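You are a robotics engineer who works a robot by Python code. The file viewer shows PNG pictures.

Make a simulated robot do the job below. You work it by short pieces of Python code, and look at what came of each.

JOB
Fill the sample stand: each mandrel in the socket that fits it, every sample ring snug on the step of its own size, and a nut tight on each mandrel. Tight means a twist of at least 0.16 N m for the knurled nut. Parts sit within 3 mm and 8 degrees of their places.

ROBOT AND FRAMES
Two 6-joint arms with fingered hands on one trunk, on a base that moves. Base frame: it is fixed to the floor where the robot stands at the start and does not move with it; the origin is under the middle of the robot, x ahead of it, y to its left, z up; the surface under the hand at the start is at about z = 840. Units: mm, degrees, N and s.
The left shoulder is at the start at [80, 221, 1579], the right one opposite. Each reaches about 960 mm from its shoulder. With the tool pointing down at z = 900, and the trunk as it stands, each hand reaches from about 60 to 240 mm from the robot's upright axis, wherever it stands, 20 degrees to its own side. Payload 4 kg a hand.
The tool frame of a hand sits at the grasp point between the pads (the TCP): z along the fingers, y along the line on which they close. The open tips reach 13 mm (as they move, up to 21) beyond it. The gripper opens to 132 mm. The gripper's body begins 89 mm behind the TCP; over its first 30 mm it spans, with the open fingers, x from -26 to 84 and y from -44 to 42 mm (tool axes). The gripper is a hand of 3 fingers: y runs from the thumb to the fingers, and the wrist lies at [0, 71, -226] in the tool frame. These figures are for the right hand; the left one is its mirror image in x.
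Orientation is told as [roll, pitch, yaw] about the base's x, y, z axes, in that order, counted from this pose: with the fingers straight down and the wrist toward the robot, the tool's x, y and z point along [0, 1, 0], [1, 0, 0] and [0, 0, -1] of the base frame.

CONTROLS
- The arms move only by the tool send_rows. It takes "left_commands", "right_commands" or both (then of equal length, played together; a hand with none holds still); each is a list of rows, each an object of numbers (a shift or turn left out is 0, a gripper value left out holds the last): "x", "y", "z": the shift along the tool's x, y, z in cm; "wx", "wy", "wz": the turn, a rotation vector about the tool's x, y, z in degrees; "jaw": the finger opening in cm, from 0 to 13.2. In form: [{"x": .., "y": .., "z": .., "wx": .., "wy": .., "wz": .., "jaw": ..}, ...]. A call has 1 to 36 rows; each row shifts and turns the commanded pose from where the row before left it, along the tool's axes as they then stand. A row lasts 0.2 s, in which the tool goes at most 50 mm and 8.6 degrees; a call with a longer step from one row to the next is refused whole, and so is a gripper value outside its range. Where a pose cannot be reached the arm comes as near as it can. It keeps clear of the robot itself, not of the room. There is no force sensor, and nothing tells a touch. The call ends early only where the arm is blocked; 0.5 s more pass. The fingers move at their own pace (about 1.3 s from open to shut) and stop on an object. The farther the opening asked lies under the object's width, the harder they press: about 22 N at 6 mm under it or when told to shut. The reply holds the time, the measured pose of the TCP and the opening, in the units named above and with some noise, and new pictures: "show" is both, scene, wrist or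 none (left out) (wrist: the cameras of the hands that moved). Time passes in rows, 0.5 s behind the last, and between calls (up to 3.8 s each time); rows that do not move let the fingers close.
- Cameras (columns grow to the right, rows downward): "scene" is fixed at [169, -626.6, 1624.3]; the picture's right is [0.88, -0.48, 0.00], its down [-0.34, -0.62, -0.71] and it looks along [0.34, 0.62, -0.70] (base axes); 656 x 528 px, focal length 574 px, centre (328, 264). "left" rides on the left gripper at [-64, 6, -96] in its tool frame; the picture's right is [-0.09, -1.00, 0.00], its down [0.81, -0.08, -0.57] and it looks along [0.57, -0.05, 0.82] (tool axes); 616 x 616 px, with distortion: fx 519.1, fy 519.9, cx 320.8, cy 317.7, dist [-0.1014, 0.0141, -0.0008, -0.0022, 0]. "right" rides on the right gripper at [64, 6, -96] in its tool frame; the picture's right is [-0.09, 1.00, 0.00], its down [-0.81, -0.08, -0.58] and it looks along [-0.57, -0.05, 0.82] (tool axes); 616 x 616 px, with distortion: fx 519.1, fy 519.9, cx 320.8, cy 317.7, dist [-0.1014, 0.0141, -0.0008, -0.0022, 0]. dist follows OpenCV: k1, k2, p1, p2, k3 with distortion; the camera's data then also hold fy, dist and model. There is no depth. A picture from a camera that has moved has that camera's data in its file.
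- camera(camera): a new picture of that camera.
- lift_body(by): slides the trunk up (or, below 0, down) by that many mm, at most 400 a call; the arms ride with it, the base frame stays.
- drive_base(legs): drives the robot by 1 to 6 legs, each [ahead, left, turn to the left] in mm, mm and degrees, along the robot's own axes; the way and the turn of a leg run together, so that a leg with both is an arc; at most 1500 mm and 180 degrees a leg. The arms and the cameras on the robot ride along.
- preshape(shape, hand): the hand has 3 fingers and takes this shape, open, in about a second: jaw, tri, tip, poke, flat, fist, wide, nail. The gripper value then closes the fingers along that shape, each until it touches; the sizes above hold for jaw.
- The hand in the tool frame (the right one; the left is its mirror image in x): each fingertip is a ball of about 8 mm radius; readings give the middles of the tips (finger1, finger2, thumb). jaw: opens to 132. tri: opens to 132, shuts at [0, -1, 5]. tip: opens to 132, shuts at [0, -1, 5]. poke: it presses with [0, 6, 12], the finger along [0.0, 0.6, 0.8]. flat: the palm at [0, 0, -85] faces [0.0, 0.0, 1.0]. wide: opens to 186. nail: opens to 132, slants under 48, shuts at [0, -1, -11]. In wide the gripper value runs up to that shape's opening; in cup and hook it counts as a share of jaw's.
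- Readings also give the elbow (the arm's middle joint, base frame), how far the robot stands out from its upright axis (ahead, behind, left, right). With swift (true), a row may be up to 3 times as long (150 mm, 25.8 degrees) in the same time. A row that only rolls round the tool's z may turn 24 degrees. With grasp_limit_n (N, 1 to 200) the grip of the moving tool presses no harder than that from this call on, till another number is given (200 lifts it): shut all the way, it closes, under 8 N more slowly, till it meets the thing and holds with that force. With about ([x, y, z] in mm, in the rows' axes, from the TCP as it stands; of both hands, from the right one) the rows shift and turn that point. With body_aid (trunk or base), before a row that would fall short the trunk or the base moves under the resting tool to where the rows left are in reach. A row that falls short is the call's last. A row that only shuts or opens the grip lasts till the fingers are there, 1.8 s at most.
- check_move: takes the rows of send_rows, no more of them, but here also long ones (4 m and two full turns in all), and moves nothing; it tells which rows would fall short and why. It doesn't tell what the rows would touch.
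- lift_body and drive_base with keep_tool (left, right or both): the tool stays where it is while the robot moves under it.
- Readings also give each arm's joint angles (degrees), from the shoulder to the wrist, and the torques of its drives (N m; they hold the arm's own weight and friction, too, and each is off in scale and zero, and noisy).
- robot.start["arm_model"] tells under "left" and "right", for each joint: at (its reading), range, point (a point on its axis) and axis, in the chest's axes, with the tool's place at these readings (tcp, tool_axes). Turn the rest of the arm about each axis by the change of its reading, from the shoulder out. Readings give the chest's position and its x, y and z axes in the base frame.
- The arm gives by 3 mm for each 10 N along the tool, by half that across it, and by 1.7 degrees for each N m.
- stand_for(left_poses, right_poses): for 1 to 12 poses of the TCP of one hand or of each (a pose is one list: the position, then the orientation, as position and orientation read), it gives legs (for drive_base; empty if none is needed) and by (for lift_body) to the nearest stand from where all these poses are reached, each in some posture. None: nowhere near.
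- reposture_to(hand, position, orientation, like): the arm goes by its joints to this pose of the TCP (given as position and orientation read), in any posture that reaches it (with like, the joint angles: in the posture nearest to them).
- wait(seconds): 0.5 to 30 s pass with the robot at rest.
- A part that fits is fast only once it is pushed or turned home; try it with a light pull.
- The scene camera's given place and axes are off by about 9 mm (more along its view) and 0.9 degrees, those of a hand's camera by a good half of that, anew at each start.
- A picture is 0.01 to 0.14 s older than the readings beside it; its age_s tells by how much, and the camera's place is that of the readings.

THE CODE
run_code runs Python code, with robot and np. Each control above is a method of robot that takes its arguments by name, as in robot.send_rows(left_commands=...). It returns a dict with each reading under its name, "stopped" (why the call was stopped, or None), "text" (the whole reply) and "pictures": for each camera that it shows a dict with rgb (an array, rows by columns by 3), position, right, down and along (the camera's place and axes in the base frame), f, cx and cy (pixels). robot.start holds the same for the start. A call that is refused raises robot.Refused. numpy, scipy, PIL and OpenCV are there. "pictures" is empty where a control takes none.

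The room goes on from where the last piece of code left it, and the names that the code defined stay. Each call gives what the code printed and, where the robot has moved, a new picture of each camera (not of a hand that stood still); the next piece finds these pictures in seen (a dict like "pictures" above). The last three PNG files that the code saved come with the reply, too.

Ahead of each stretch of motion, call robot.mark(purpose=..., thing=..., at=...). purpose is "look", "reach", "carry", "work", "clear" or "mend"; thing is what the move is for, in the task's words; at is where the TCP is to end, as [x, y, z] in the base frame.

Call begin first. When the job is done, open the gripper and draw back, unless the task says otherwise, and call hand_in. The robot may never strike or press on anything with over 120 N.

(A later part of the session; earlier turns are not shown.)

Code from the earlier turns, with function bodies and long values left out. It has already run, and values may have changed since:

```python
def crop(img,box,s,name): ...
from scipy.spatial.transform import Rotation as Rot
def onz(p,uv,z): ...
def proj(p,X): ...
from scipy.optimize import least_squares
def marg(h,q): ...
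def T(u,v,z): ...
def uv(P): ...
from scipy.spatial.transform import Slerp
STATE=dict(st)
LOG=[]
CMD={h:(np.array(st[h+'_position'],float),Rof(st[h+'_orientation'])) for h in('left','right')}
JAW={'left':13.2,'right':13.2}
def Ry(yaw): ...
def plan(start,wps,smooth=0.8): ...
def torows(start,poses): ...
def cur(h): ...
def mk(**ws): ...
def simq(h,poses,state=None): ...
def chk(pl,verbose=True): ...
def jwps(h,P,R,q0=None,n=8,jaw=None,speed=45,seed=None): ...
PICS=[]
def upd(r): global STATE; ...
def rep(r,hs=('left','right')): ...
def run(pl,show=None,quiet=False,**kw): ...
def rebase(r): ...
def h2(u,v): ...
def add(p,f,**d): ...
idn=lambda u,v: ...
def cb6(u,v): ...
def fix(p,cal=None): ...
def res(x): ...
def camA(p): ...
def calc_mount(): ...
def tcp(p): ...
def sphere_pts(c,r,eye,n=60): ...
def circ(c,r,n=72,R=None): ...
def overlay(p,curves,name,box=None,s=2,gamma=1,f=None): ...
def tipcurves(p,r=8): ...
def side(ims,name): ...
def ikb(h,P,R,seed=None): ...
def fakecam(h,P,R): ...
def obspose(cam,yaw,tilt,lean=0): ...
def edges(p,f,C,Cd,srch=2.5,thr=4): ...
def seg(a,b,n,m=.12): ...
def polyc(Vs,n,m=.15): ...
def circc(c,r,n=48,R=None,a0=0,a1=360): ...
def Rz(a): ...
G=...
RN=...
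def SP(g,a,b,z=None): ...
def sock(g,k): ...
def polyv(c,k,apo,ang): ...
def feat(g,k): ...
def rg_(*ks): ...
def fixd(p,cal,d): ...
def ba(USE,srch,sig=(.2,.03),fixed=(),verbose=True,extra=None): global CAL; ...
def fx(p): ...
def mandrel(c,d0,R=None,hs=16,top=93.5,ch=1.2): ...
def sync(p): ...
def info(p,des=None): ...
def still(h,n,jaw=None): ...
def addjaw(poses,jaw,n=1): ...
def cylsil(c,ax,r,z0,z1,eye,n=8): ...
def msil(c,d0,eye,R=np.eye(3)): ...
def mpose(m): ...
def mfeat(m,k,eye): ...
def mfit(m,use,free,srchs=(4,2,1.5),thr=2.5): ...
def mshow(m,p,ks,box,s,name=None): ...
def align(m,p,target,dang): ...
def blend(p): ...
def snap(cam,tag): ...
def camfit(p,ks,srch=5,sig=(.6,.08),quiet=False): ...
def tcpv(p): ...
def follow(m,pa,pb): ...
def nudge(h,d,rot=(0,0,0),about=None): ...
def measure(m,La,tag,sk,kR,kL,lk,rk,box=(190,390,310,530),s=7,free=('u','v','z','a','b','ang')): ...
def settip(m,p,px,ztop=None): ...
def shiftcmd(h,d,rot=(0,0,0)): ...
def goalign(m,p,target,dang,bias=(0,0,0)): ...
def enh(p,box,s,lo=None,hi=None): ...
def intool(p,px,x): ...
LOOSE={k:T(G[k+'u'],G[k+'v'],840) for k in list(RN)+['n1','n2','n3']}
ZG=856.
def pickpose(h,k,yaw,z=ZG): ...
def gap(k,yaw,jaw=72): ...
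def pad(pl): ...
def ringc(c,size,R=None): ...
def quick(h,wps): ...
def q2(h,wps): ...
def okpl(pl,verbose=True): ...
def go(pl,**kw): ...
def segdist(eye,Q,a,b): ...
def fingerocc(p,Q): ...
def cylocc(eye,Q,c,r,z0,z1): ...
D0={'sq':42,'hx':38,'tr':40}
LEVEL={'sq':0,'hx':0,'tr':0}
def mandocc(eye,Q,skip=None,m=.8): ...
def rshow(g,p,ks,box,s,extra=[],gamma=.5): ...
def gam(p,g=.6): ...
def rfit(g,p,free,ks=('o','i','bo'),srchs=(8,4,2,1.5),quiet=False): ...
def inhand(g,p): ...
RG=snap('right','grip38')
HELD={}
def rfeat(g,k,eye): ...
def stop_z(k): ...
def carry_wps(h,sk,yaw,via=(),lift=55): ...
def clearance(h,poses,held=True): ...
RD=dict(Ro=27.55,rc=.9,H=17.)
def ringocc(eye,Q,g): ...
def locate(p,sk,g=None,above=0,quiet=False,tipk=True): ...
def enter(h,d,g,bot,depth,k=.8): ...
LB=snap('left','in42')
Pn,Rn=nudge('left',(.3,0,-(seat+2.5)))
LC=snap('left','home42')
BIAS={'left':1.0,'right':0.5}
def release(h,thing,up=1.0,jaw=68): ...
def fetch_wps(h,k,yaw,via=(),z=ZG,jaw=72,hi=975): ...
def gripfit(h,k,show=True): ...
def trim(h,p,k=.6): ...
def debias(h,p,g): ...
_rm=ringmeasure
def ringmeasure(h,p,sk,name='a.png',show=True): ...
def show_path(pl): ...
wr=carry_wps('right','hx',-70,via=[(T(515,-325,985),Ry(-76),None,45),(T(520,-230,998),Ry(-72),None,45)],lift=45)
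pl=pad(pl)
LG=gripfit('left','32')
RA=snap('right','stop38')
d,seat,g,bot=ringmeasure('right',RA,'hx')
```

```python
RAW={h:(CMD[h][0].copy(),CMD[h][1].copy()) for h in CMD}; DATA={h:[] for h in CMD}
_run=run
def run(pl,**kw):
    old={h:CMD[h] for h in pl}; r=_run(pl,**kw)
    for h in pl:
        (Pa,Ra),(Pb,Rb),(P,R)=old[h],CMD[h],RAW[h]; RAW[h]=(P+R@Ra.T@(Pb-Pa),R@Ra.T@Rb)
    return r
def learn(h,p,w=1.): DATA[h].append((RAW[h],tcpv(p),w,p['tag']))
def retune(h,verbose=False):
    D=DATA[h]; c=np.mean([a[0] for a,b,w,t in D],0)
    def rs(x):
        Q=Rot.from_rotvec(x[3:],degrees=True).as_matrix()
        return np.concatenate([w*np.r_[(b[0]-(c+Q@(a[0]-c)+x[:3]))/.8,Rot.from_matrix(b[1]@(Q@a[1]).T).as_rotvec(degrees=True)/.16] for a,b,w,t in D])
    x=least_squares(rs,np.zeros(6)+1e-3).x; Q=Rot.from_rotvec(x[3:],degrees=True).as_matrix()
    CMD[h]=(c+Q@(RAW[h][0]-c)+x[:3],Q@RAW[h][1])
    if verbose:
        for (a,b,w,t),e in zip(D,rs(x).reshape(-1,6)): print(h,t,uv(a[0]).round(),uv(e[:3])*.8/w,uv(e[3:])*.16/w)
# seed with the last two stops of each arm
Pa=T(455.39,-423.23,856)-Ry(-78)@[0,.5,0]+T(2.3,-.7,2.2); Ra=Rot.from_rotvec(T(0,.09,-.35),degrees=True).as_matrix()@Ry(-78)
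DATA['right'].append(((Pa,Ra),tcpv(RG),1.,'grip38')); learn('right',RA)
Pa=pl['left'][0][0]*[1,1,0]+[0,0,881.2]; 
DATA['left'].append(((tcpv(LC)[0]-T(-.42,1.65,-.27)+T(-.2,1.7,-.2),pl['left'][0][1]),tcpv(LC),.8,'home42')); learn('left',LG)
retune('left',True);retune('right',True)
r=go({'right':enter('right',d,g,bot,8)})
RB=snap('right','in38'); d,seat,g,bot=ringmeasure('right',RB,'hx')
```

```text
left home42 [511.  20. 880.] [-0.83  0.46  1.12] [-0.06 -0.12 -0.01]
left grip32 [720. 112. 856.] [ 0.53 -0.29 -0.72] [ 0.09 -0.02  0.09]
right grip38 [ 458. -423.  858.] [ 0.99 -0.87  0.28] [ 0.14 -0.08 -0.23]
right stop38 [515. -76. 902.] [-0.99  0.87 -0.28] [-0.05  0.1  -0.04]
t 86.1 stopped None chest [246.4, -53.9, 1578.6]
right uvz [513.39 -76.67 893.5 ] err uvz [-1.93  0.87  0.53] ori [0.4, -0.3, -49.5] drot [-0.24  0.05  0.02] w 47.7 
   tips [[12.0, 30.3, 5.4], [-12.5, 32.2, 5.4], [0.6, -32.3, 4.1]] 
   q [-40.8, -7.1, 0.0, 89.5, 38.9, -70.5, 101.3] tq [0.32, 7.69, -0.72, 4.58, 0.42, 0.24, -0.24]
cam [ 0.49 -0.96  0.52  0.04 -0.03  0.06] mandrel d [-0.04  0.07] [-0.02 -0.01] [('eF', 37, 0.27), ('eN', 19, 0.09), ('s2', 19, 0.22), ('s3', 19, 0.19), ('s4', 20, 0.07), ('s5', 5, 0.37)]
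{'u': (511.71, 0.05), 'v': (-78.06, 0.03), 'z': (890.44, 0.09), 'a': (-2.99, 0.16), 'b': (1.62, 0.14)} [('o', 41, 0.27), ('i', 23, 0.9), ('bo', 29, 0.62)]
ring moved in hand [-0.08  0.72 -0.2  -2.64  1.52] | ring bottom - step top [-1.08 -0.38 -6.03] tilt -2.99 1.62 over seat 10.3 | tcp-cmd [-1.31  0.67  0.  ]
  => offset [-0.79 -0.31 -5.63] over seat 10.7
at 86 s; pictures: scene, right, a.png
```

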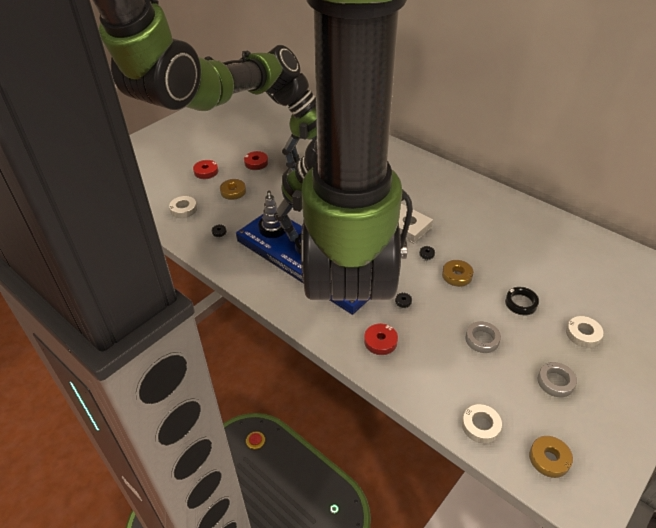

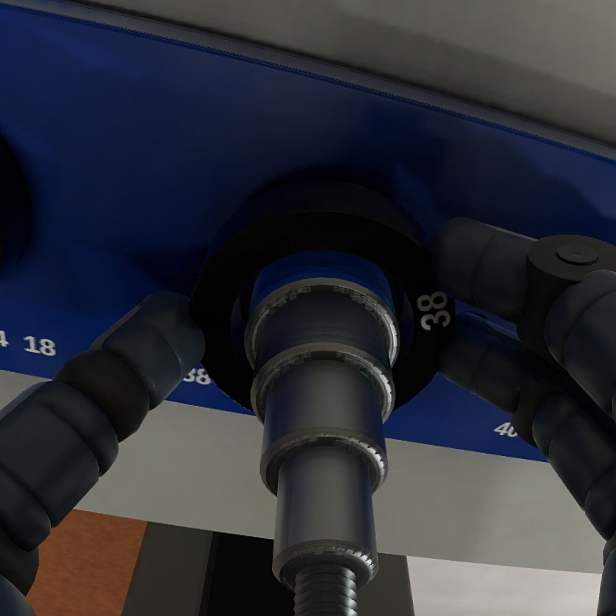

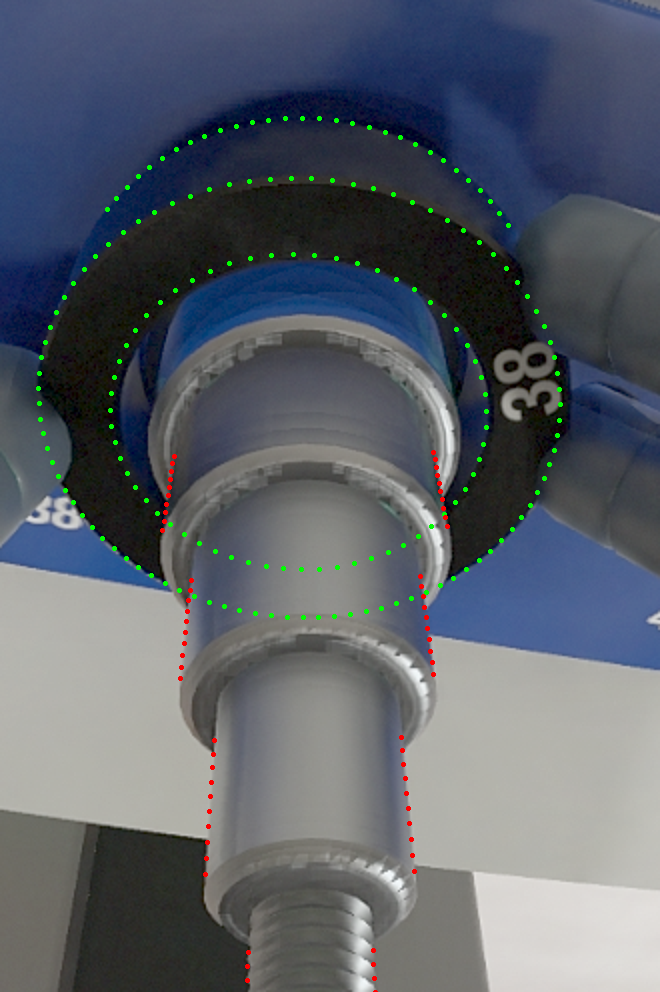

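```python
HELD['right']=(rfit(follow(dict(HELD['right'][0],ang=0),RB,RB),RB,['u','v','z'],srchs=(2,),quiet=True),RB)
gA=dict(RD,u=509.98,v=-75.59,z=898.34,a=-.3,b=.76,size=38,ang=0); HELD['right']=(gA,RA)
import inspect
def rfit(g,p,free,ks=('o','i','bo'),srchs=(8,4,2,1.5),quiet=False,sig=None):
    f=fx(p); eye=f['position']; pg=gam(p); xs=np.array([g[k] for k in free]); sg=np.array([(sig or {}).get(k,4.) for k in free])
    for s in srchs:
        E=[]
        for k in ks:
            C,Cd=rfeat(g,k,eye); i,w,n=edges(pg,f,C,Cd,srch=s,thr=1.5); keep=~(fingerocc(p,C[i])|mandocc(eye,C[i]))
            if keep.sum()>1: E.append((k,i[keep],w[keep],n[keep]))
        x0=np.array([g[k] for k in free])
        def rs(x,parts=False):
            gg=dict(g); gg.update(zip(free,x)); r=[((proj(f,rfeat(gg,k,eye)[0][i]).reshape(-1,2)-w)*n).sum(1) for k,i,w,n in E]
            if parts: return r
            r=np.concatenate(r)/max(.6,s/3); return np.r_[np.sign(r)*np.sqrt(np.log1p(r*r))*.4,(x-xs)/sg]
        so=least_squares(rs,x0); g.update(zip(free,so.x))
    if not quiet: print({k:round(float(g[k]),2) for k in free},[(e[0],len(r),round(float(np.median(np.abs(r))),2)) for e,r in zip(E,rs(so.x,True)) if len(r)])
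    return g
def _rm(h,p,sk,name='a.png',show=True):
    g0,p0=HELD[h]; g0=dict(g0,ang=0,**RD); g=follow(g0,p0,p)
    m,mk_=locate(p,sk,g,above=min(LEVEL[sk]+2,5)); g=follow(g0,p0,p); gp=dict(g)
    g=rfit(g,p,['u','v','z'],srchs=(6,3),quiet=True,sig=dict(u=1.,v=1.,z=.7))
    g=rfit(g,p,['u','v','z','a','b'],srchs=(2.5,1.5),sig=dict(u=1.,v=1.,z=.6,a=.8,b=.8))
    c,R=mpose(g); bot=c-16*R[:,2]; cm,Rm=mpose(m); k=LEVEL[sk]; top=cm+Rm[:,2]*(16*(k+1) if k<4 else 79)
    d=uv(bot-top); seat=bot[2]-(864.2+16*k)
    print('ring moved in hand',np.array([g[q]-gp[q] for q in 'uvzab']),'tilt %.2f %.2f'%(g['a'],g['b']),'| tcp-cmd',uv(tcpv(p)[0]-CMD[h][0]))
    HELD[h]=(g,p)
    if show:
        f=fx(p); im=rshow(g,p,('o','i','bo'),(170,120,500,616),1.6,[(q[None],(255,0,0)) for k in mk_ for q in mfeat(m,k,f['position'])[0]])
        if name: im.save(name)
    return d,seat,g,bot
d,seat,g,bot=ringmeasure('right',RB,'hx',show=False); learn('right',RB,.5)
Pn,Rn=nudge('right',(.3,0,-(seat+2.5)))
robot.mark(purpose='work',thing='sample ring 38',at=Pn.tolist())
r=go(mk(right=[(Pn,Rn,None,5)]))
RC=snap('right','home38'); d,seat,g,bot=ringmeasure('right',RC,'hx')
```

```text
cam [ 0.49 -0.96  0.52  0.04 -0.03  0.06] mandrel d [-0.04  0.07] [-0.02 -0.01] [('eF', 37, 0.27), ('eN', 19, 0.09), ('s2', 19, 0.22), ('s3', 19, 0.19), ('s4', 20, 0.07), ('s5', 5, 0.37)]
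{'u': 511.82, 'v': -78.68, 'z': 890.91, 'a': -0.5, 'b': 0.69} [('o', 40, 0.28), ('i', 25, 0.5), ('bo', 28, 0.42)]
ring moved in hand [ 0.03  0.11  0.27 -0.16  0.59] tilt -0.50 0.69 | tcp-cmd [-1.31  0.67  0.  ]
  => offset [-0.43 -0.22 -5.19] over seat 11.1
t 87.6 stopped None chest [244.9, -54.6, 1579.0]
right uvz [514.2  -77.93 880.  ] err uvz [-1.41 -0.39  0.65] ori [0.5, -0.3, -49.5] drot [-0.21 -0.05  0.02] w 47.6 
   tips [[12.0, 30.3, 5.4], [-12.5, 32.2, 5.4], [0.6, -32.3, 4.1]] 
   q [-40.6, -6.6, 0.0, 86.9, 39.6, -69.0, 99.5] tq [1.55, 6.14, -0.59, 2.52, -0.54, 0.23, -0.36]
cam [-0.42  0.05 -0.33  0.   -0.02  0.06] mandrel d [ 0.26 -0.08] [0.   0.03] [('eF', 34, 0.37), ('eN', 19, 0.08), ('s2', 19, 0.2), ('s3', 20, 0.11), ('s4', 9, 0.27)]
{'u': 511.71, 'v': -79.1, 'z': 878.73, 'a': -0.5, 'b': 0.61} [('o', 39, 0.37), ('i', 21, 0.63), ('bo', 27, 0.24)]
ring moved in hand [-0.4   0.25  0.08 -0.1  -0.03] tilt -0.50 0.61 | tcp-cmd [-1.31  0.    1.36]
  => offset [ -0.82  -0.5  -17.37] over seat -1.1
at 88 s; pictures: scene, right, a.png
```

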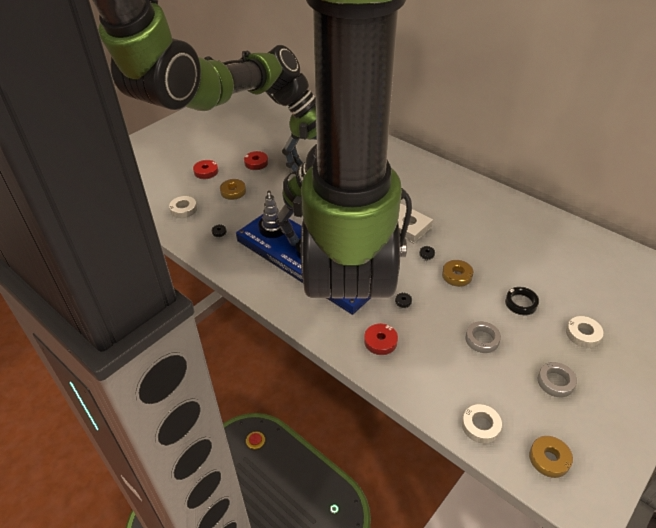

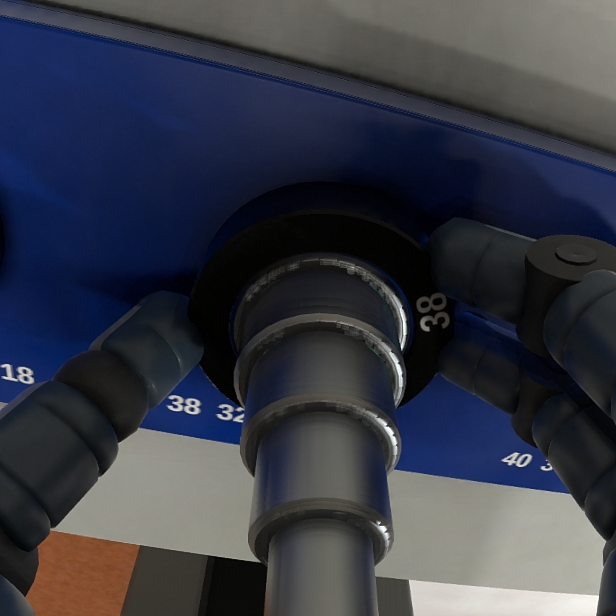

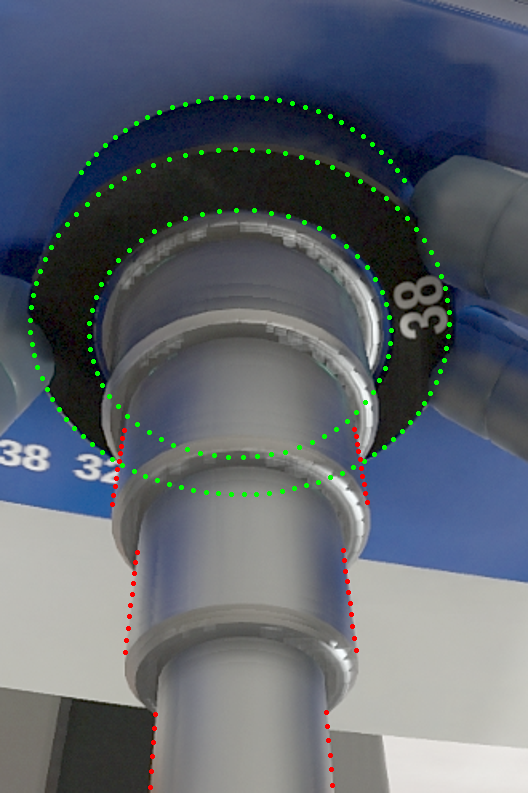

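```python
BIAS={'left':1.3,'right':1.5}
STOP={}
def swap(fetch=None,carry=None,delay=0):
    """fetch=(h,ring,yaw,via), carry=(h,socket,yaw,via,lift)"""
    ws={}
    for a in(fetch,carry):
        if a: retune(a[0])
    if fetch: ws[fetch[0]]=fetch_wps(*fetch)
    if carry: ws[carry[0]]=carry_wps(*carry)
    pl={h:plan(cur(h),w) for h,w in ws.items()}
    if carry and delay: pl[carry[0]]=still(carry[0],delay)+pl[carry[0]]
    if fetch:
        pl[fetch[0]]=addjaw(pl[fetch[0]],38 if fetch[1][0]!='n' else 12)
        if len(pl)>1 and len(pl[carry[0]])>=len(pl[fetch[0]]):
            n=len(pl[carry[0]])-len(pl[fetch[0]])
            if n<2: pl=pad(pl); pl={h:p+[p[-1]]*1 for h,p in pl.items()}
    pl=pad(pl)
    if carry: robot.mark(purpose='carry',thing='sample ring %d'%HELD[carry[0]][0]['size'],at=(ws[carry[0]][-1][0]-[0,0,19]).tolist())
    else: robot.mark(purpose='reach',thing='sample ring '+fetch[1],at=ws[fetch[0]][-1][0].tolist())
    r=go(pl,quiet=True); print('t',r['t'],'rows',len(next(iter(pl.values()))))
    if fetch: p=gripfit(fetch[0],fetch[1]); learn(fetch[0],p,.7)
    if carry:
        h,sk=carry[:2]; p=snap(h,'stop%d'%HELD[h][0]['size']); STOP[h]=(sk,)+ringmeasure(h,p,sk); learn(h,p)
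def seatring(h):
    sk,d,seat,g,bot=STOP[h]; nm='sample ring %d'%g['size']; assert g['size']==D0[sk]-6*LEVEL[sk]
    go({h:enter(h,d,g,bot,d[2]+5.5)},quiet=True)
    p=snap(h,'in%d'%g['size']); d,seat,g,bot=ringmeasure(h,p,sk,'c.png'); STOP[h]=(sk,d,seat,g,bot)
    if d[2]>-3.2: raise RuntimeError('ring did not enter')
    learn(h,p,.4)
    Pn,Rn=nudge(h,(-.4*np.clip(d[0],-1,1),-.4*np.clip(d[1],-1,1),-(seat+2.5))); robot.mark(purpose='work',thing=nm,at=Pn.tolist())
    r=go(mk(**{h:[(Pn,Rn,None,6)]}),quiet=True)
    p=snap(h,'home%d'%g['size']); d,seat,g,bot=ringmeasure(h,p,sk,'c.png'); STOP[h]=(sk,d,seat,g,bot)
    if abs(seat)>1.5: raise RuntimeError('ring not at its seat')
    LEVEL[sk]+=1; release(h,nm); print('seated',nm,LEVEL)
LEVEL['hx']=1; release('right','sample ring 38')
swap(('right','40',-100,()),('left','hx',112,(),75),delay=1)
```

```text
t 94.1 rows 20
{'u': 677.12, 'v': -439.6, 'z': 855.99} [('o', 61, 0.47), ('i', 54, 0.4), ('bo', 25, 0.61)]
40 in hand [-2.3   2.06  0.54] tcp-cmd [ 1.19 -0.33  0.54] w 48.9
cam [-0.53 -0.29 -0.16  0.01  0.01 -0.06] mandrel d [ 0.39 -0.11] [0.03 0.01] [('eF', 35, 0.11), ('eN', 27, 0.08), ('s3', 20, 0.52), ('s4', 18, 0.52), ('s5', 20, 0.39), ('tip', 24, 0.68)]
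{'u': 513.75, 'v': -79.08, 'z': 915.45, 'a': -0.66, 'b': -0.29} [('o', 57, 0.24), ('i', 39, 0.65), ('bo', 29, 0.25)]
ring moved in hand [ 0.72 -0.7   0.42 -0.58 -0.3 ] tilt -0.66 -0.29 | tcp-cmd [ 0.65  0.21 -0.17]
  => offset [ 1.67 -0.17  4.03] over seat 20.3
at 94 s; pictures: scene, right, left, b.png, a.png
```

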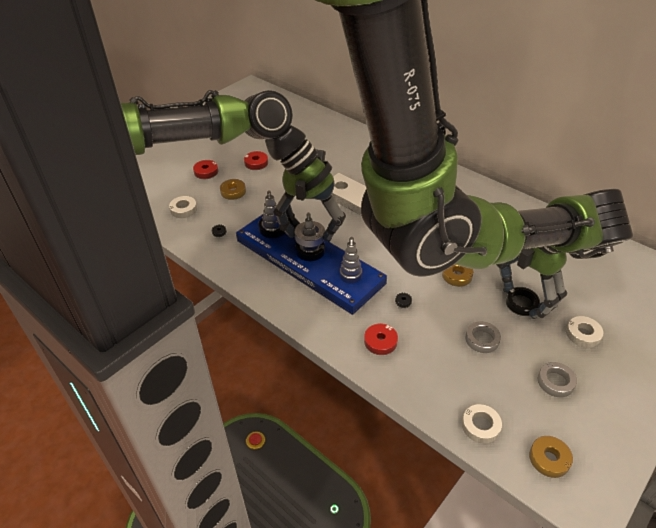

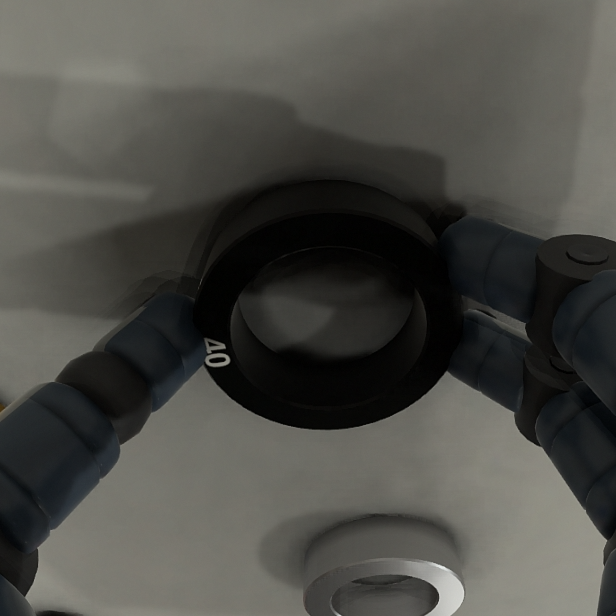

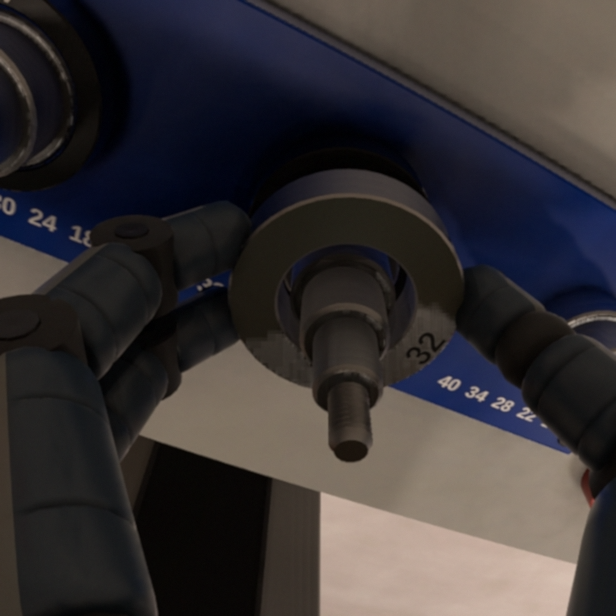

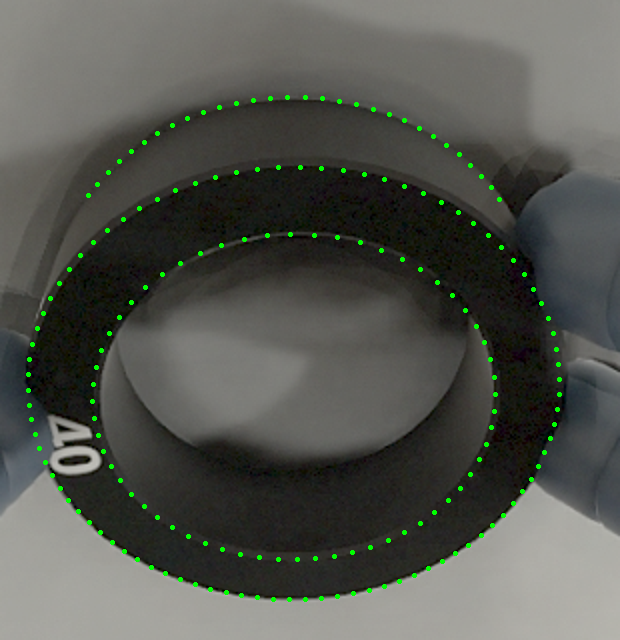

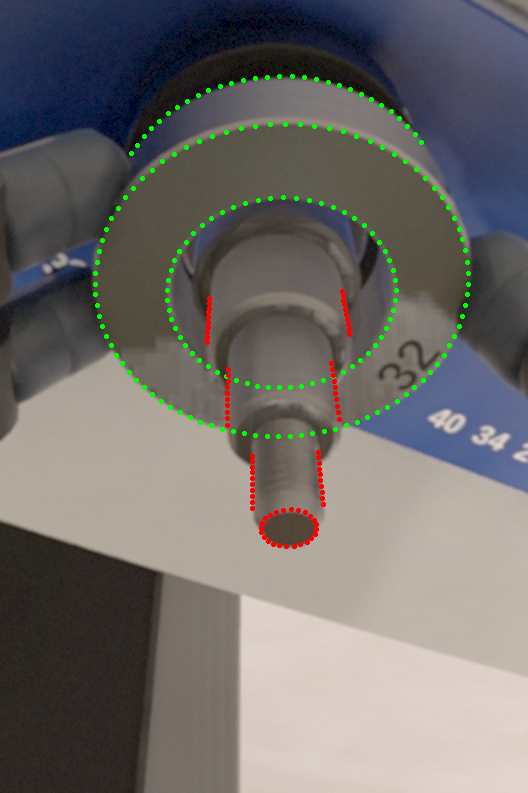

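```python
def handpts(P,R,jaw,ring):
    y=max(jaw,50 if ring else jaw)/2; pts=[]
    for x,sg in((12,1),(-12,1),(0,-1)):
        t=np.array([x,sg*(y+8),5]); j1=np.array([x,sg*(y*.8+25),-15]); j2=np.array([x,sg*(y*.4+42),-47])
        pts+=[(t,9.5),((t+j1)/2,10),(j1,10),((j1+j2)/2,10.5),(j2,11)]
    return [(P+R@q,r_) for q,r_ in pts]
def obstacle_gap(q,r_):
    best=1e9
    for k,d0 in D0.items():
        c=sock(G,k); rr=np.linalg.norm((q-c)[:2]); z=q[2]-864.2
        for R_,top in [((28 if i<LEVEL[k] else d0/2-3*i),16*i+16) for i in range(5)]+[(NUTR.get(k,4),94)]:
            best=min(best,np.hypot(max(rr-R_,0),max(z-top,0))-r_)
    return best
NUTR={}
def pathgap(poses,ring,skip_last=0,skip_first=0,target=None):
    out=[]
    for i in range(len(poses)-1):
        (Pa,Ra,ja),(Pb,Rb,jb)=poses[i],poses[i+1]; g=1e9
        for s in(0,.33,.67):
            P=Pa+(Pb-Pa)*s; pts=handpts(P,Ra,ja,ring)
            if ring and np.linalg.norm((P-sock(G,target))[:2])>6: pts+=[(P+[22*np.cos(t),22*np.sin(t),-11],7) for t in np.arange(0,6.28,.52)]+[(P+[0,0,-11],6)]
            g=min(g,min(obstacle_gap(*a) for a in pts))
        out.append(int(g))
    return out
def fetch_wps(h,k,yaw,via=(),z=ZG,jaw=72):
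    P0,R0_=CMD[h]; P,R=pickpose(h,k,yaw,z); nxt=via[0][0] if via else P
    D=(nxt-P0)*[1,1,0]; d=D/np.linalg.norm(D); top=P0*[1,1,0]; w=[]; zt=max(990,P0[2]+24)
    if P0[2]<950: w+=[(top+[0,0,958],None,None,28)]
    s=55
    while s<np.linalg.norm(D)-20 and min(np.linalg.norm((top+d*s-sock(G,q))[:2]) for q in D0)<82: s+=5
    Rm=None if via else Slerp([0,1],Rot.from_matrix([R0_,R]))(min(1,s/np.linalg.norm(D))).as_matrix()
    w+=[(top+[0,0,zt-3]+d*(6 if P0[2]<950 else 0),None,None,28),(top+[0,0,zt]+d*s,Rm,jaw,45)]+list(via)
    prev=w[-1][0]; e=(prev-P)*[1,1,0]; e/=np.linalg.norm(e)
    w+=[(P+[0,0,70]+e*22,R,jaw,45),(P+[0,0,36],R,jaw,30),(P,R,jaw,16)]
    return w
def swap(fetch=None,carry=None,delay=0,dry=False):
    ws={}
    for a in(fetch,carry):
        if a: retune(a[0])
    if fetch: ws[fetch[0]]=fetch_wps(*fetch)
    if carry: ws[carry[0]]=carry_wps(*carry)
    pl={h:plan(cur(h),w) for h,w in ws.items()}
    for h in pl:
        ring=bool(carry and h==carry[0]); gp=pathgap([cur(h)]+pl[h],ring,target=carry[1] if ring else None); print(h,'gaps',gp)
        if min(gp)<2: raise RuntimeError('path too close')
    if carry and delay: pl[carry[0]]=still(carry[0],delay)+pl[carry[0]]
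    if fetch:
        pl[fetch[0]]=addjaw(pl[fetch[0]],38)
        if len(pl)>1 and 0<=len(pl[carry[0]])-len(pl[fetch[0]])<1: pass
    pl=pad(pl)
    if dry: show_path(pl); print(okpl(pl)); return
    if carry: robot.mark(purpose='carry',thing='sample ring %d'%HELD[carry[0]][0]['size'],at=(ws[carry[0]][-1][0]-[0,0,19]).tolist())
    else: robot.mark(purpose='reach',thing='sample ring '+fetch[1],at=ws[fetch[0]][-1][0].tolist())
    r=go(pl,quiet=True); print('t',r['t'],'rows',len(next(iter(pl.values()))))
    if fetch: p=gripfit(fetch[0],fetch[1]); learn(fetch[0],p,.7)
    if carry:
        h,sk=carry[:2]; p=snap(h,'stop%d'%HELD[h][0]['size']); STOP[h]=(sk,)+ringmeasure(h,p,sk); learn(h,p)
seatring('left')
swap(('left','28',100,()),('right','tr',-105,(),70))
```

```text
cam [-0.83  0.61  0.27 -0.03  0.03 -0.04] mandrel d [ 0.31 -0.08] [0.05 0.02] [('eF', 31, 0.1), ('eN', 27, 0.06), ('s3', 20, 0.57), ('s4', 19, 0.3), ('s5', 18, 0.4), ('tip', 24, 0.71)]
{'u': 511.59, 'v': -79.2, 'z': 907.17, 'a': -0.09, 'b': -0.36} [('o', 55, 0.15), ('i', 37, 0.41), ('bo', 29, 0.22)]
ring moved in hand [-0.04 -0.06 -0.12  0.11 -0.54] tilt -0.09 -0.36 | tcp-cmd [0.12 0.13 1.19]
  => offset [-0.38 -0.15 -4.26] over seat 12.0
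cam [ 0.   -0.21 -0.39 -0.01  0.02 -0.01] mandrel d [ 0.03 -0.03] [ 0.01 -0.03] [('eF', 29, 0.12), ('eN', 28, 0.05), ('s3', 17, 0.77), ('s4', 20, 0.13), ('s5', 18, 0.52), ('tip', 22, 0.45)]
{'u': 511.83, 'v': -78.42, 'z': 895.02, 'a': -0.24, 'b': -0.11} [('o', 41, 0.34), ('i', 6, 0.5)]
ring moved in hand [ 0.49  0.71  0.37 -0.12  0.34] tilt -0.24 -0.11 | tcp-cmd [-0.27  0.14  3.22]
  => offset [  0.1    0.51 -16.4 ] over seat -0.1
seated sample ring 32 {'sq': 1, 'hx': 2, 'tr': 0}
left gaps [4, 4, 8, 22, 19, 13, 16, 20, 18, 34, 60, 88, 115, 124, 126, 125, 125]
right gaps [241, 241, 242, 244, 222, 187, 148, 111, 74, 38, 20, 17, 23, 17, 13, 9, 6, 5]
CHECK FAILED ["left hand would fall short: row 9, 10, 11, 12, 13, 14, 16 (row 9: the arm would meet the robot's body; short by 27.0 mm and 1.0 degrees; another posture of the arm reaches the last pose; with body_aid the robot looks for a place from which the rows are in reach)"]
Traceback (most recent call last):
  File "code69", line 60, in <module>
    swap(('left','28',100,()),('right','tr',-105,(),70))
    ~~~~^^^^^^^^^^^^^^^^^^^^^^^^^^^^^^^^^^^^^^^^^^^^^^^^
  File "code69", line 55, in swap
    r=go(pl,quiet=True); print('t',r['t'],'rows',len(next(iter(pl.values()))))
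  File "code60", line 4, in go
    if not okpl(pl): raise RuntimeError('not sent')
                     ^^^^^^^^^^^^^^^^^^^^^^^^^^^^^^
RuntimeError: not sent
at 98 s; pictures: scene, left, c.png
```

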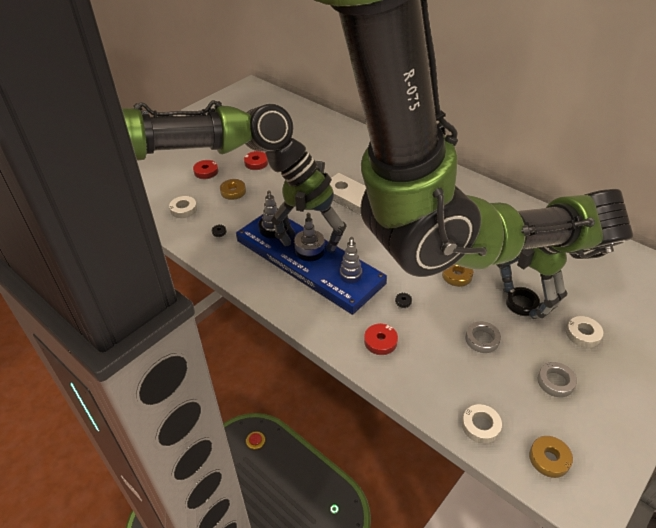

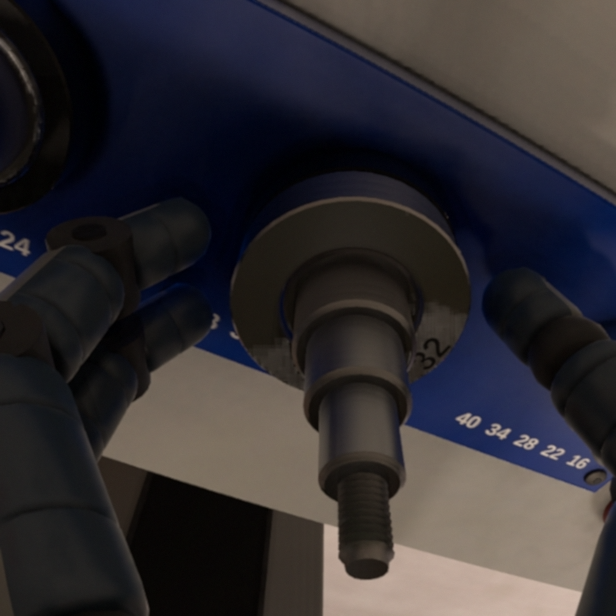

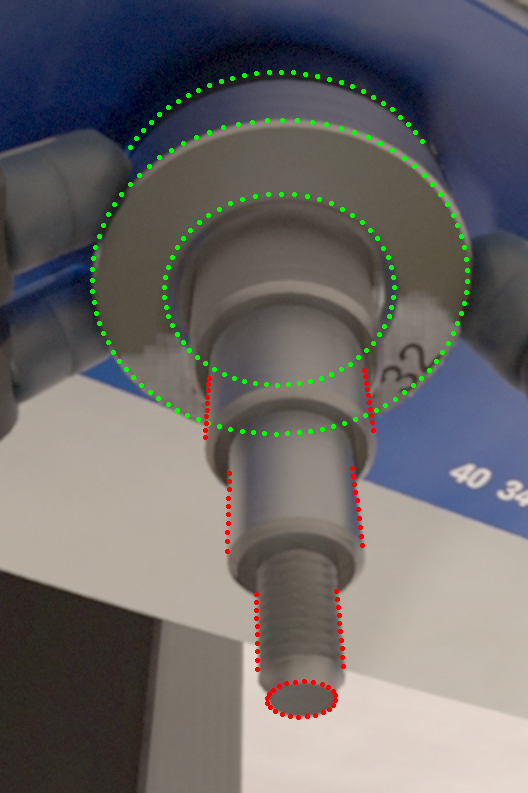

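```python
swap(('left','28',92,[(T(530,110,988),Ry(98),72,45),(T(500,205,955),Ry(94),72,45)]),('right','tr',-105,(),70))
```

```text
left gaps [4, 4, 8, 22, 20, 15, 15, 28, 27, 36, 42, 55, 82, 109, 125, 128, 128, 127, 127]
right gaps [241, 241, 242, 244, 222, 187, 148, 111, 74, 38, 20, 17, 23, 17, 13, 9, 6, 5]
t 103.4 rows 20
{'u': 447.64, 'v': 230.66, 'z': 855.38} [('o', 32, 0.39), ('i', 46, 0.43), ('bo', 20, 0.13)]
28 in hand [-0.48  1.2   0.71] tcp-cmd [-0.85 -0.81  0.1 ] w 49.2
cam [ 0.76  0.58 -0.34 -0.01 -0.03  0.08] mandrel d [-0.05 -0.35] [0.01 0.  ] [('eF', 31, 0.17), ('eN', 18, 0.07), ('eR', 20, 0.1), ('s2', 17, 0.11), ('s3', 19, 0.24), ('s4', 19, 0.13), ('s5', 17, 0.44)]
{'u': 514.16, 'v': -178.73, 'z': 898.34, 'a': 0.95, 'b': 0.79} [('o', 49, 0.21), ('i', 37, 0.38), ('bo', 28, 0.52)]
ring moved in hand [ 0.2   0.1  -0.1   0.86  0.73] tilt 0.95 0.79 | tcp-cmd [ 0.43 -0.26 -0.75]
  => offset [1.31 0.15 3.04] over seat 19.3
at 103 s; pictures: scene, right, left, b.png, a.png
```

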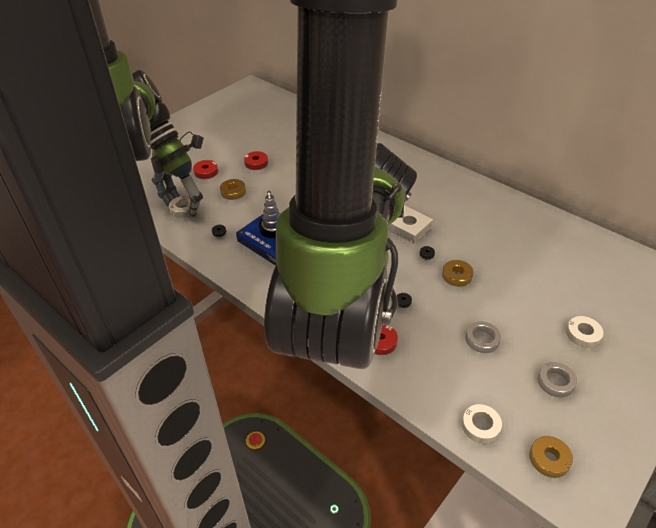

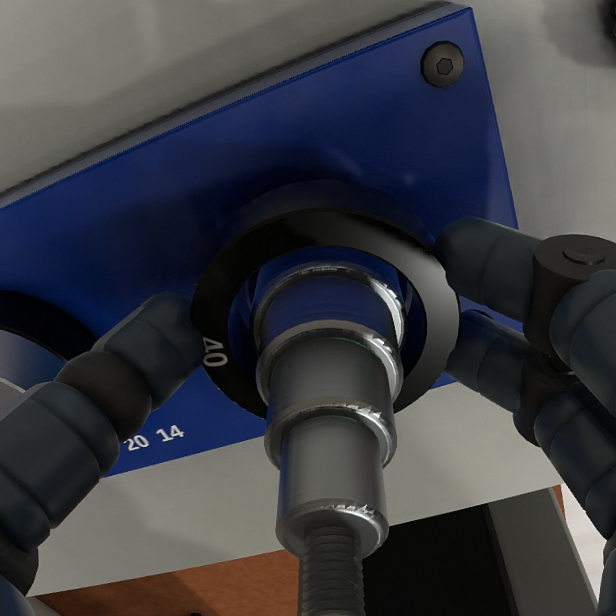

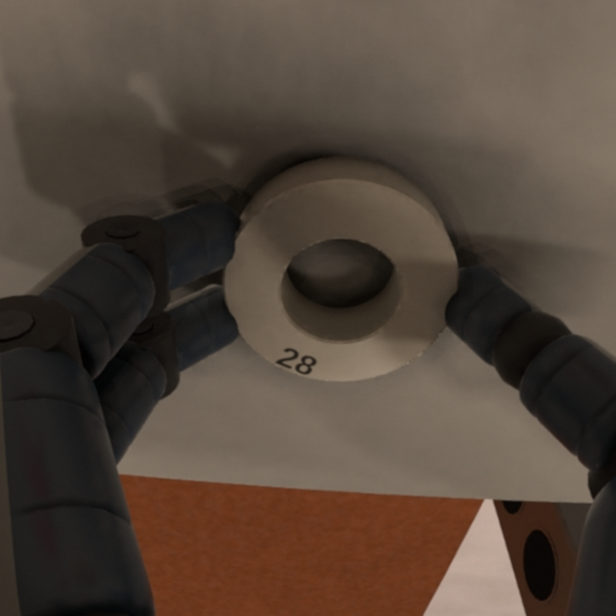

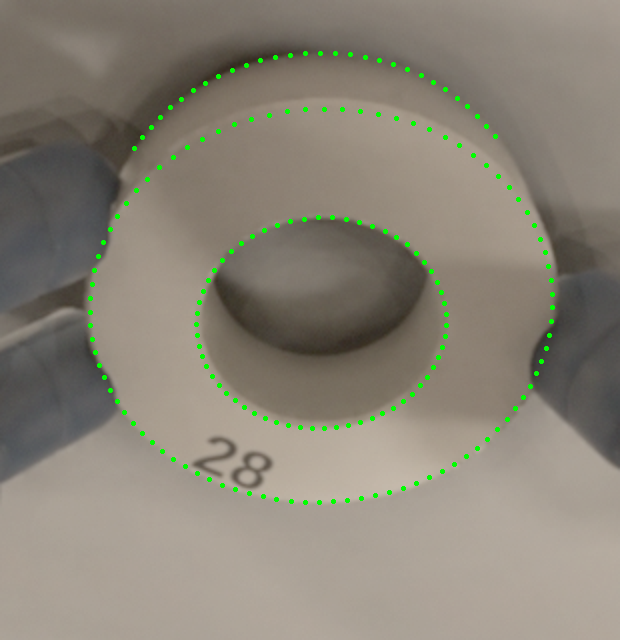

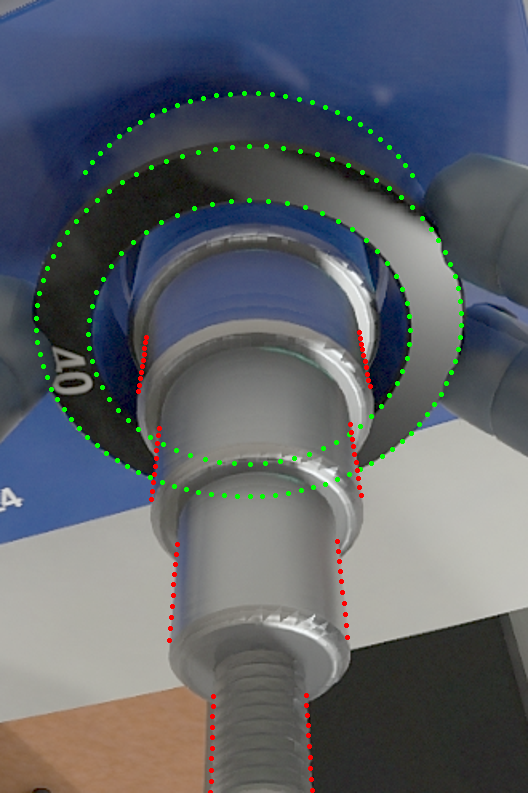

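```python
seatring('right')
swap(('right','34',-105,()))
swap(None,('right','tr',-105,(),55))
```

```text
cam [-0.21  0.13 -0.31 -0.03 -0.05  0.04] mandrel d [-0.12  0.08] [ 0.02 -0.01] [('eF', 29, 0.13), ('eN', 20, 0.12), ('eR', 20, 0.05), ('s2', 20, 0.22), ('s3', 20, 0.07), ('s4', 19, 0.17), ('s5', 1, 0.95)]
{'u': 512.09, 'v': -177.96, 'z': 890.23, 'a': 0.04, 'b': -0.6} [('o', 49, 0.29), ('i', 34, 0.47), ('bo', 25, 0.48)]
ring moved in hand [-0.02 -0.07  0.16 -0.09 -0.77] tilt 0.04 -0.60 | tcp-cmd [-0.12  0.5  -0.48]
  => offset [-0.31  0.25 -5.06] over seat 11.2
cam [-0.56 -0.01 -0.24 -0.02 -0.04  0.06] mandrel d [-0.15  0.08] [ 0.05 -0.03] [('eF', 27, 0.15), ('eN', 21, 0.07), ('eR', 18, 0.13), ('s2', 16, 0.14), ('s3', 19, 0.17), ('s4', 9, 0.52)]
{'u': 512.26, 'v': -178.38, 'z': 879.34, 'a': 0.08, 'b': 0.36} [('o', 46, 0.22), ('i', 5, 0.24), ('bo', 30, 0.52)]
ring moved in hand [ 0.26  0.19  0.61 -0.02  1.03] tilt 0.08 0.36 | tcp-cmd [-0.34 -0.    1.77]
  => offset [ -0.38  -0.14 -15.95] over seat 0.4
seated sample ring 40 {'sq': 1, 'hx': 2, 'tr': 1}
right gaps [4, 4, 10, 19, 24, 17, 18, 33, 65, 99, 136, 174, 208, 244, 276, 291, 296, 295, 294]
t 113.7 rows 20
{'u': 563.34, 'v': -562.28, 'z': 856.28} [('o', 69, 0.38), ('i', 60, 0.3), ('bo', 8, 1.07)]
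34 in hand [ 0.87  2.56 -1.37] tcp-cmd [-2.29 -0.53 -1.08] w 48.8
right gaps [298, 298, 299, 292, 264, 227, 192, 156, 118, 81, 49, 25, 17, 19, 20, 15, 12, 9, 8]
t 118.2 rows 19
cam [ 0.26 -0.14  0.51 -0.04 -0.03  0.07] mandrel d [-0.1 -0.5] [ 0.01 -0.04] [('eF', 31, 0.15), ('eN', 10, 0.12), ('eR', 25, 0.08), ('s3', 19, 0.15), ('s4', 19, 0.15), ('s5', 17, 0.18), ('tip', 23, 0.24)]
{'u': 512.14, 'v': -177.12, 'z': 915.38, 'a': 1.11, 'b': 0.28} [('o', 58, 0.16), ('i', 43, 0.31), ('bo', 28, 0.68)]
ring moved in hand [ 0.01 -0.03 -0.36  1.06  0.29] tilt 1.11 0.28 | tcp-cmd [-1.4   1.48  0.55]
  => offset [-0.52  1.98  4.09] over seat 20.4
at 118 s; pictures: scene, right, c.png, b.png, a.png
```

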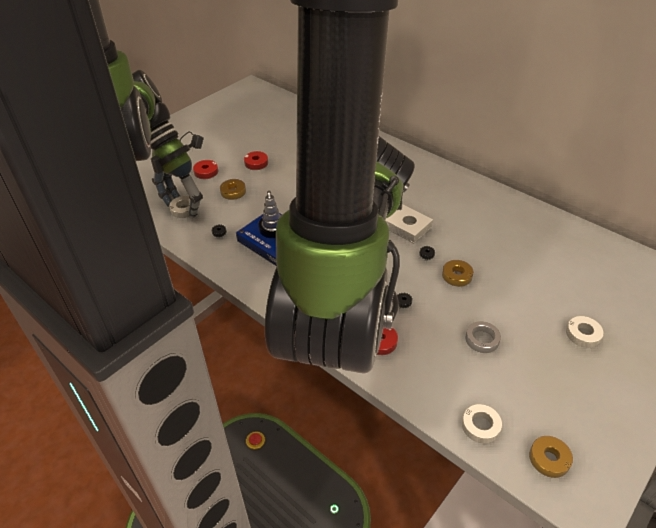

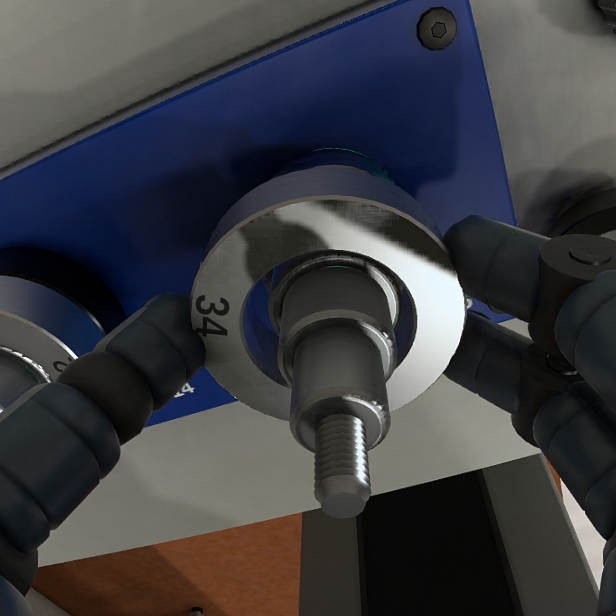

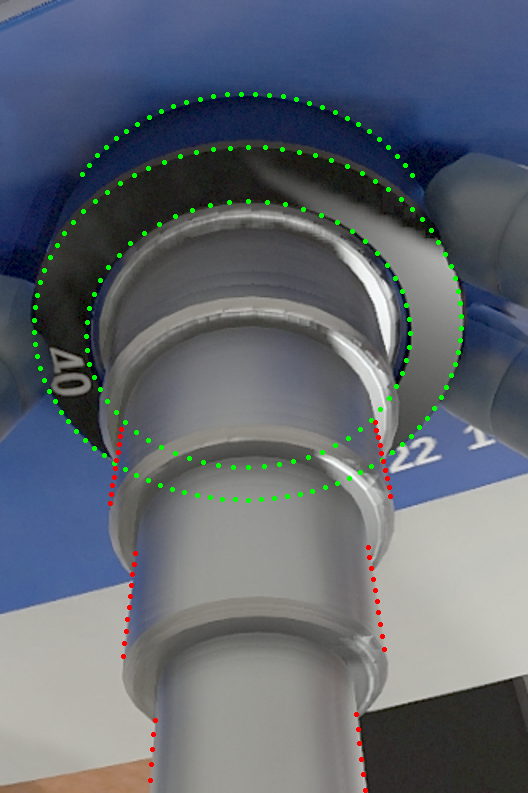

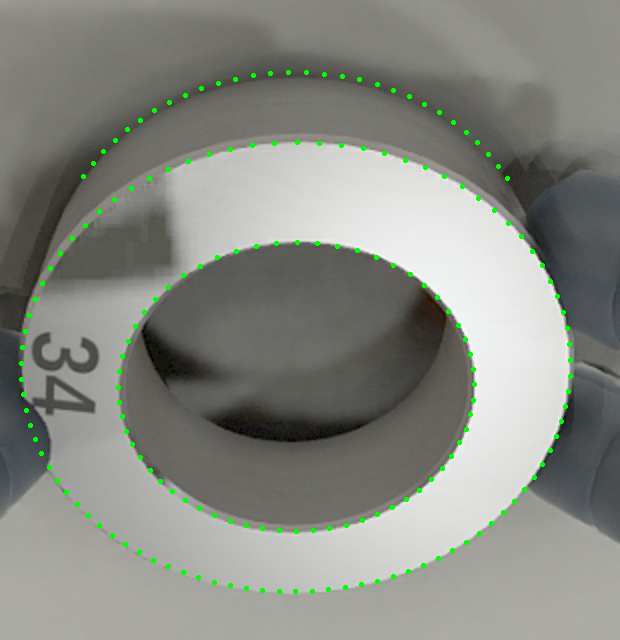

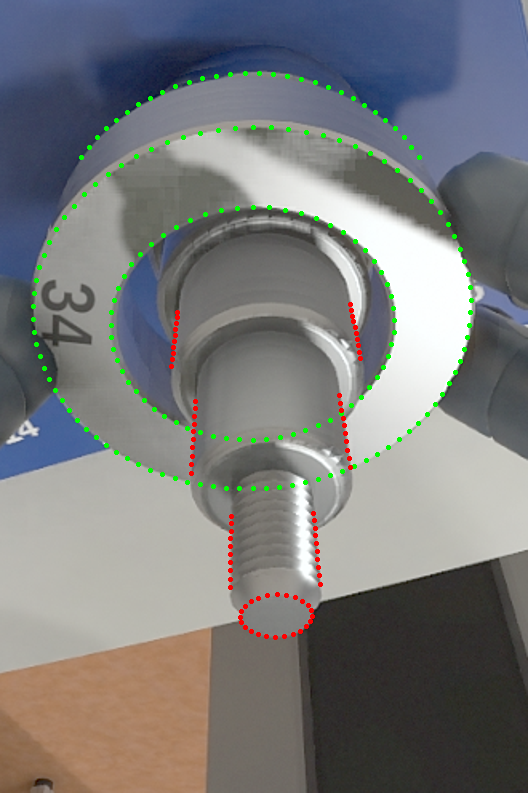

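```python
p=PICS[-1]
for s in LOG[-7:]: print(s['t'],uv(s['right_position']),s['right_gripper_width'],s['right_fingertips'],s['right_joint torques'])
overlay(p,[circ(sock(G,'tr')+[0,0,16],28),circ(sock(G,'tr'),28),(circ(sock(G,'tr'),20),(255,255,0))],'a.png',(150,0,616,420),2.6,.5,fx(p))
Sx=snap('scene','x'); crop(Sx['rgb'],(330,230,490,380),7,'b.png')
print(uv(onz(fx(p),(590,205),856)))
crop(PICS[-3]['rgb'],(0,0,616,616),1.5,'c.png'); print(PICS[-3]['tag'])
```

```text
98.1 [ 678.97 -437.54  857.3 ] 48.8 [[12.3, 32.0, 5.3], [-12.6, 34.7, 5.2], [-0.2, -30.8, 2.9]] [0.28, 11.74, -0.39, 3.65, 0.53, -0.17, -0.07]
103.4 [ 517.19 -176.49  898.3 ] 48.3 [[12.3, 32.0, 5.3], [-12.4, 33.5, 4.7], [-0.6, -31.6, 2.9]] [-0.4, 2.17, -0.67, 4.59, 0.38, 0.23, -0.15]
105.0 [ 514.3  -176.81  890.8 ] 48.5 [[12.3, 32.0, 5.3], [-12.4, 33.5, 4.7], [-0.6, -31.6, 2.9]] [-1.59, 3.2, -0.53, 4.66, 0.83, 0.31, 0.06]
106.5 [ 515.25 -177.7   879.  ] 48.5 [[12.3, 32.0, 5.3], [-12.4, 33.5, 4.7], [-0.6, -31.6, 2.9]] [-0.79, 0.82, -0.54, 2.17, 0.6, -0.14, 0.08]
108.2 [ 512.58 -176.28  878.3 ] 57.2 [[12.1, 35.2, 3.9], [-11.8, 39.6, 5.3], [-0.2, -35.6, 3.2]] [-0.44, 2.06, -0.4, 3.84, 0.13, 0.09, -0.05]
113.7 [ 562.64 -558.91  854.6 ] 48.8 [[11.7, 33.0, 5.3], [-11.9, 32.4, 5.5], [0.1, -30.3, 3.4]] [0.26, 9.93, -0.48, 4.08, 0.44, -0.4, -0.13]
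118.2 [ 512.29 -174.47  914.6 ] 48.8 [[11.7, 33.0, 5.3], [-11.9, 32.4, 5.5], [0.1, -30.3, 3.4]] [0.34, 2.09, -0.6, 5.2, 0.44, 0.24, -0.12]
[ 486.42 -253.3   856.  ]
grip34
at 118 s; pictures: a.png, b.png, c.png
```

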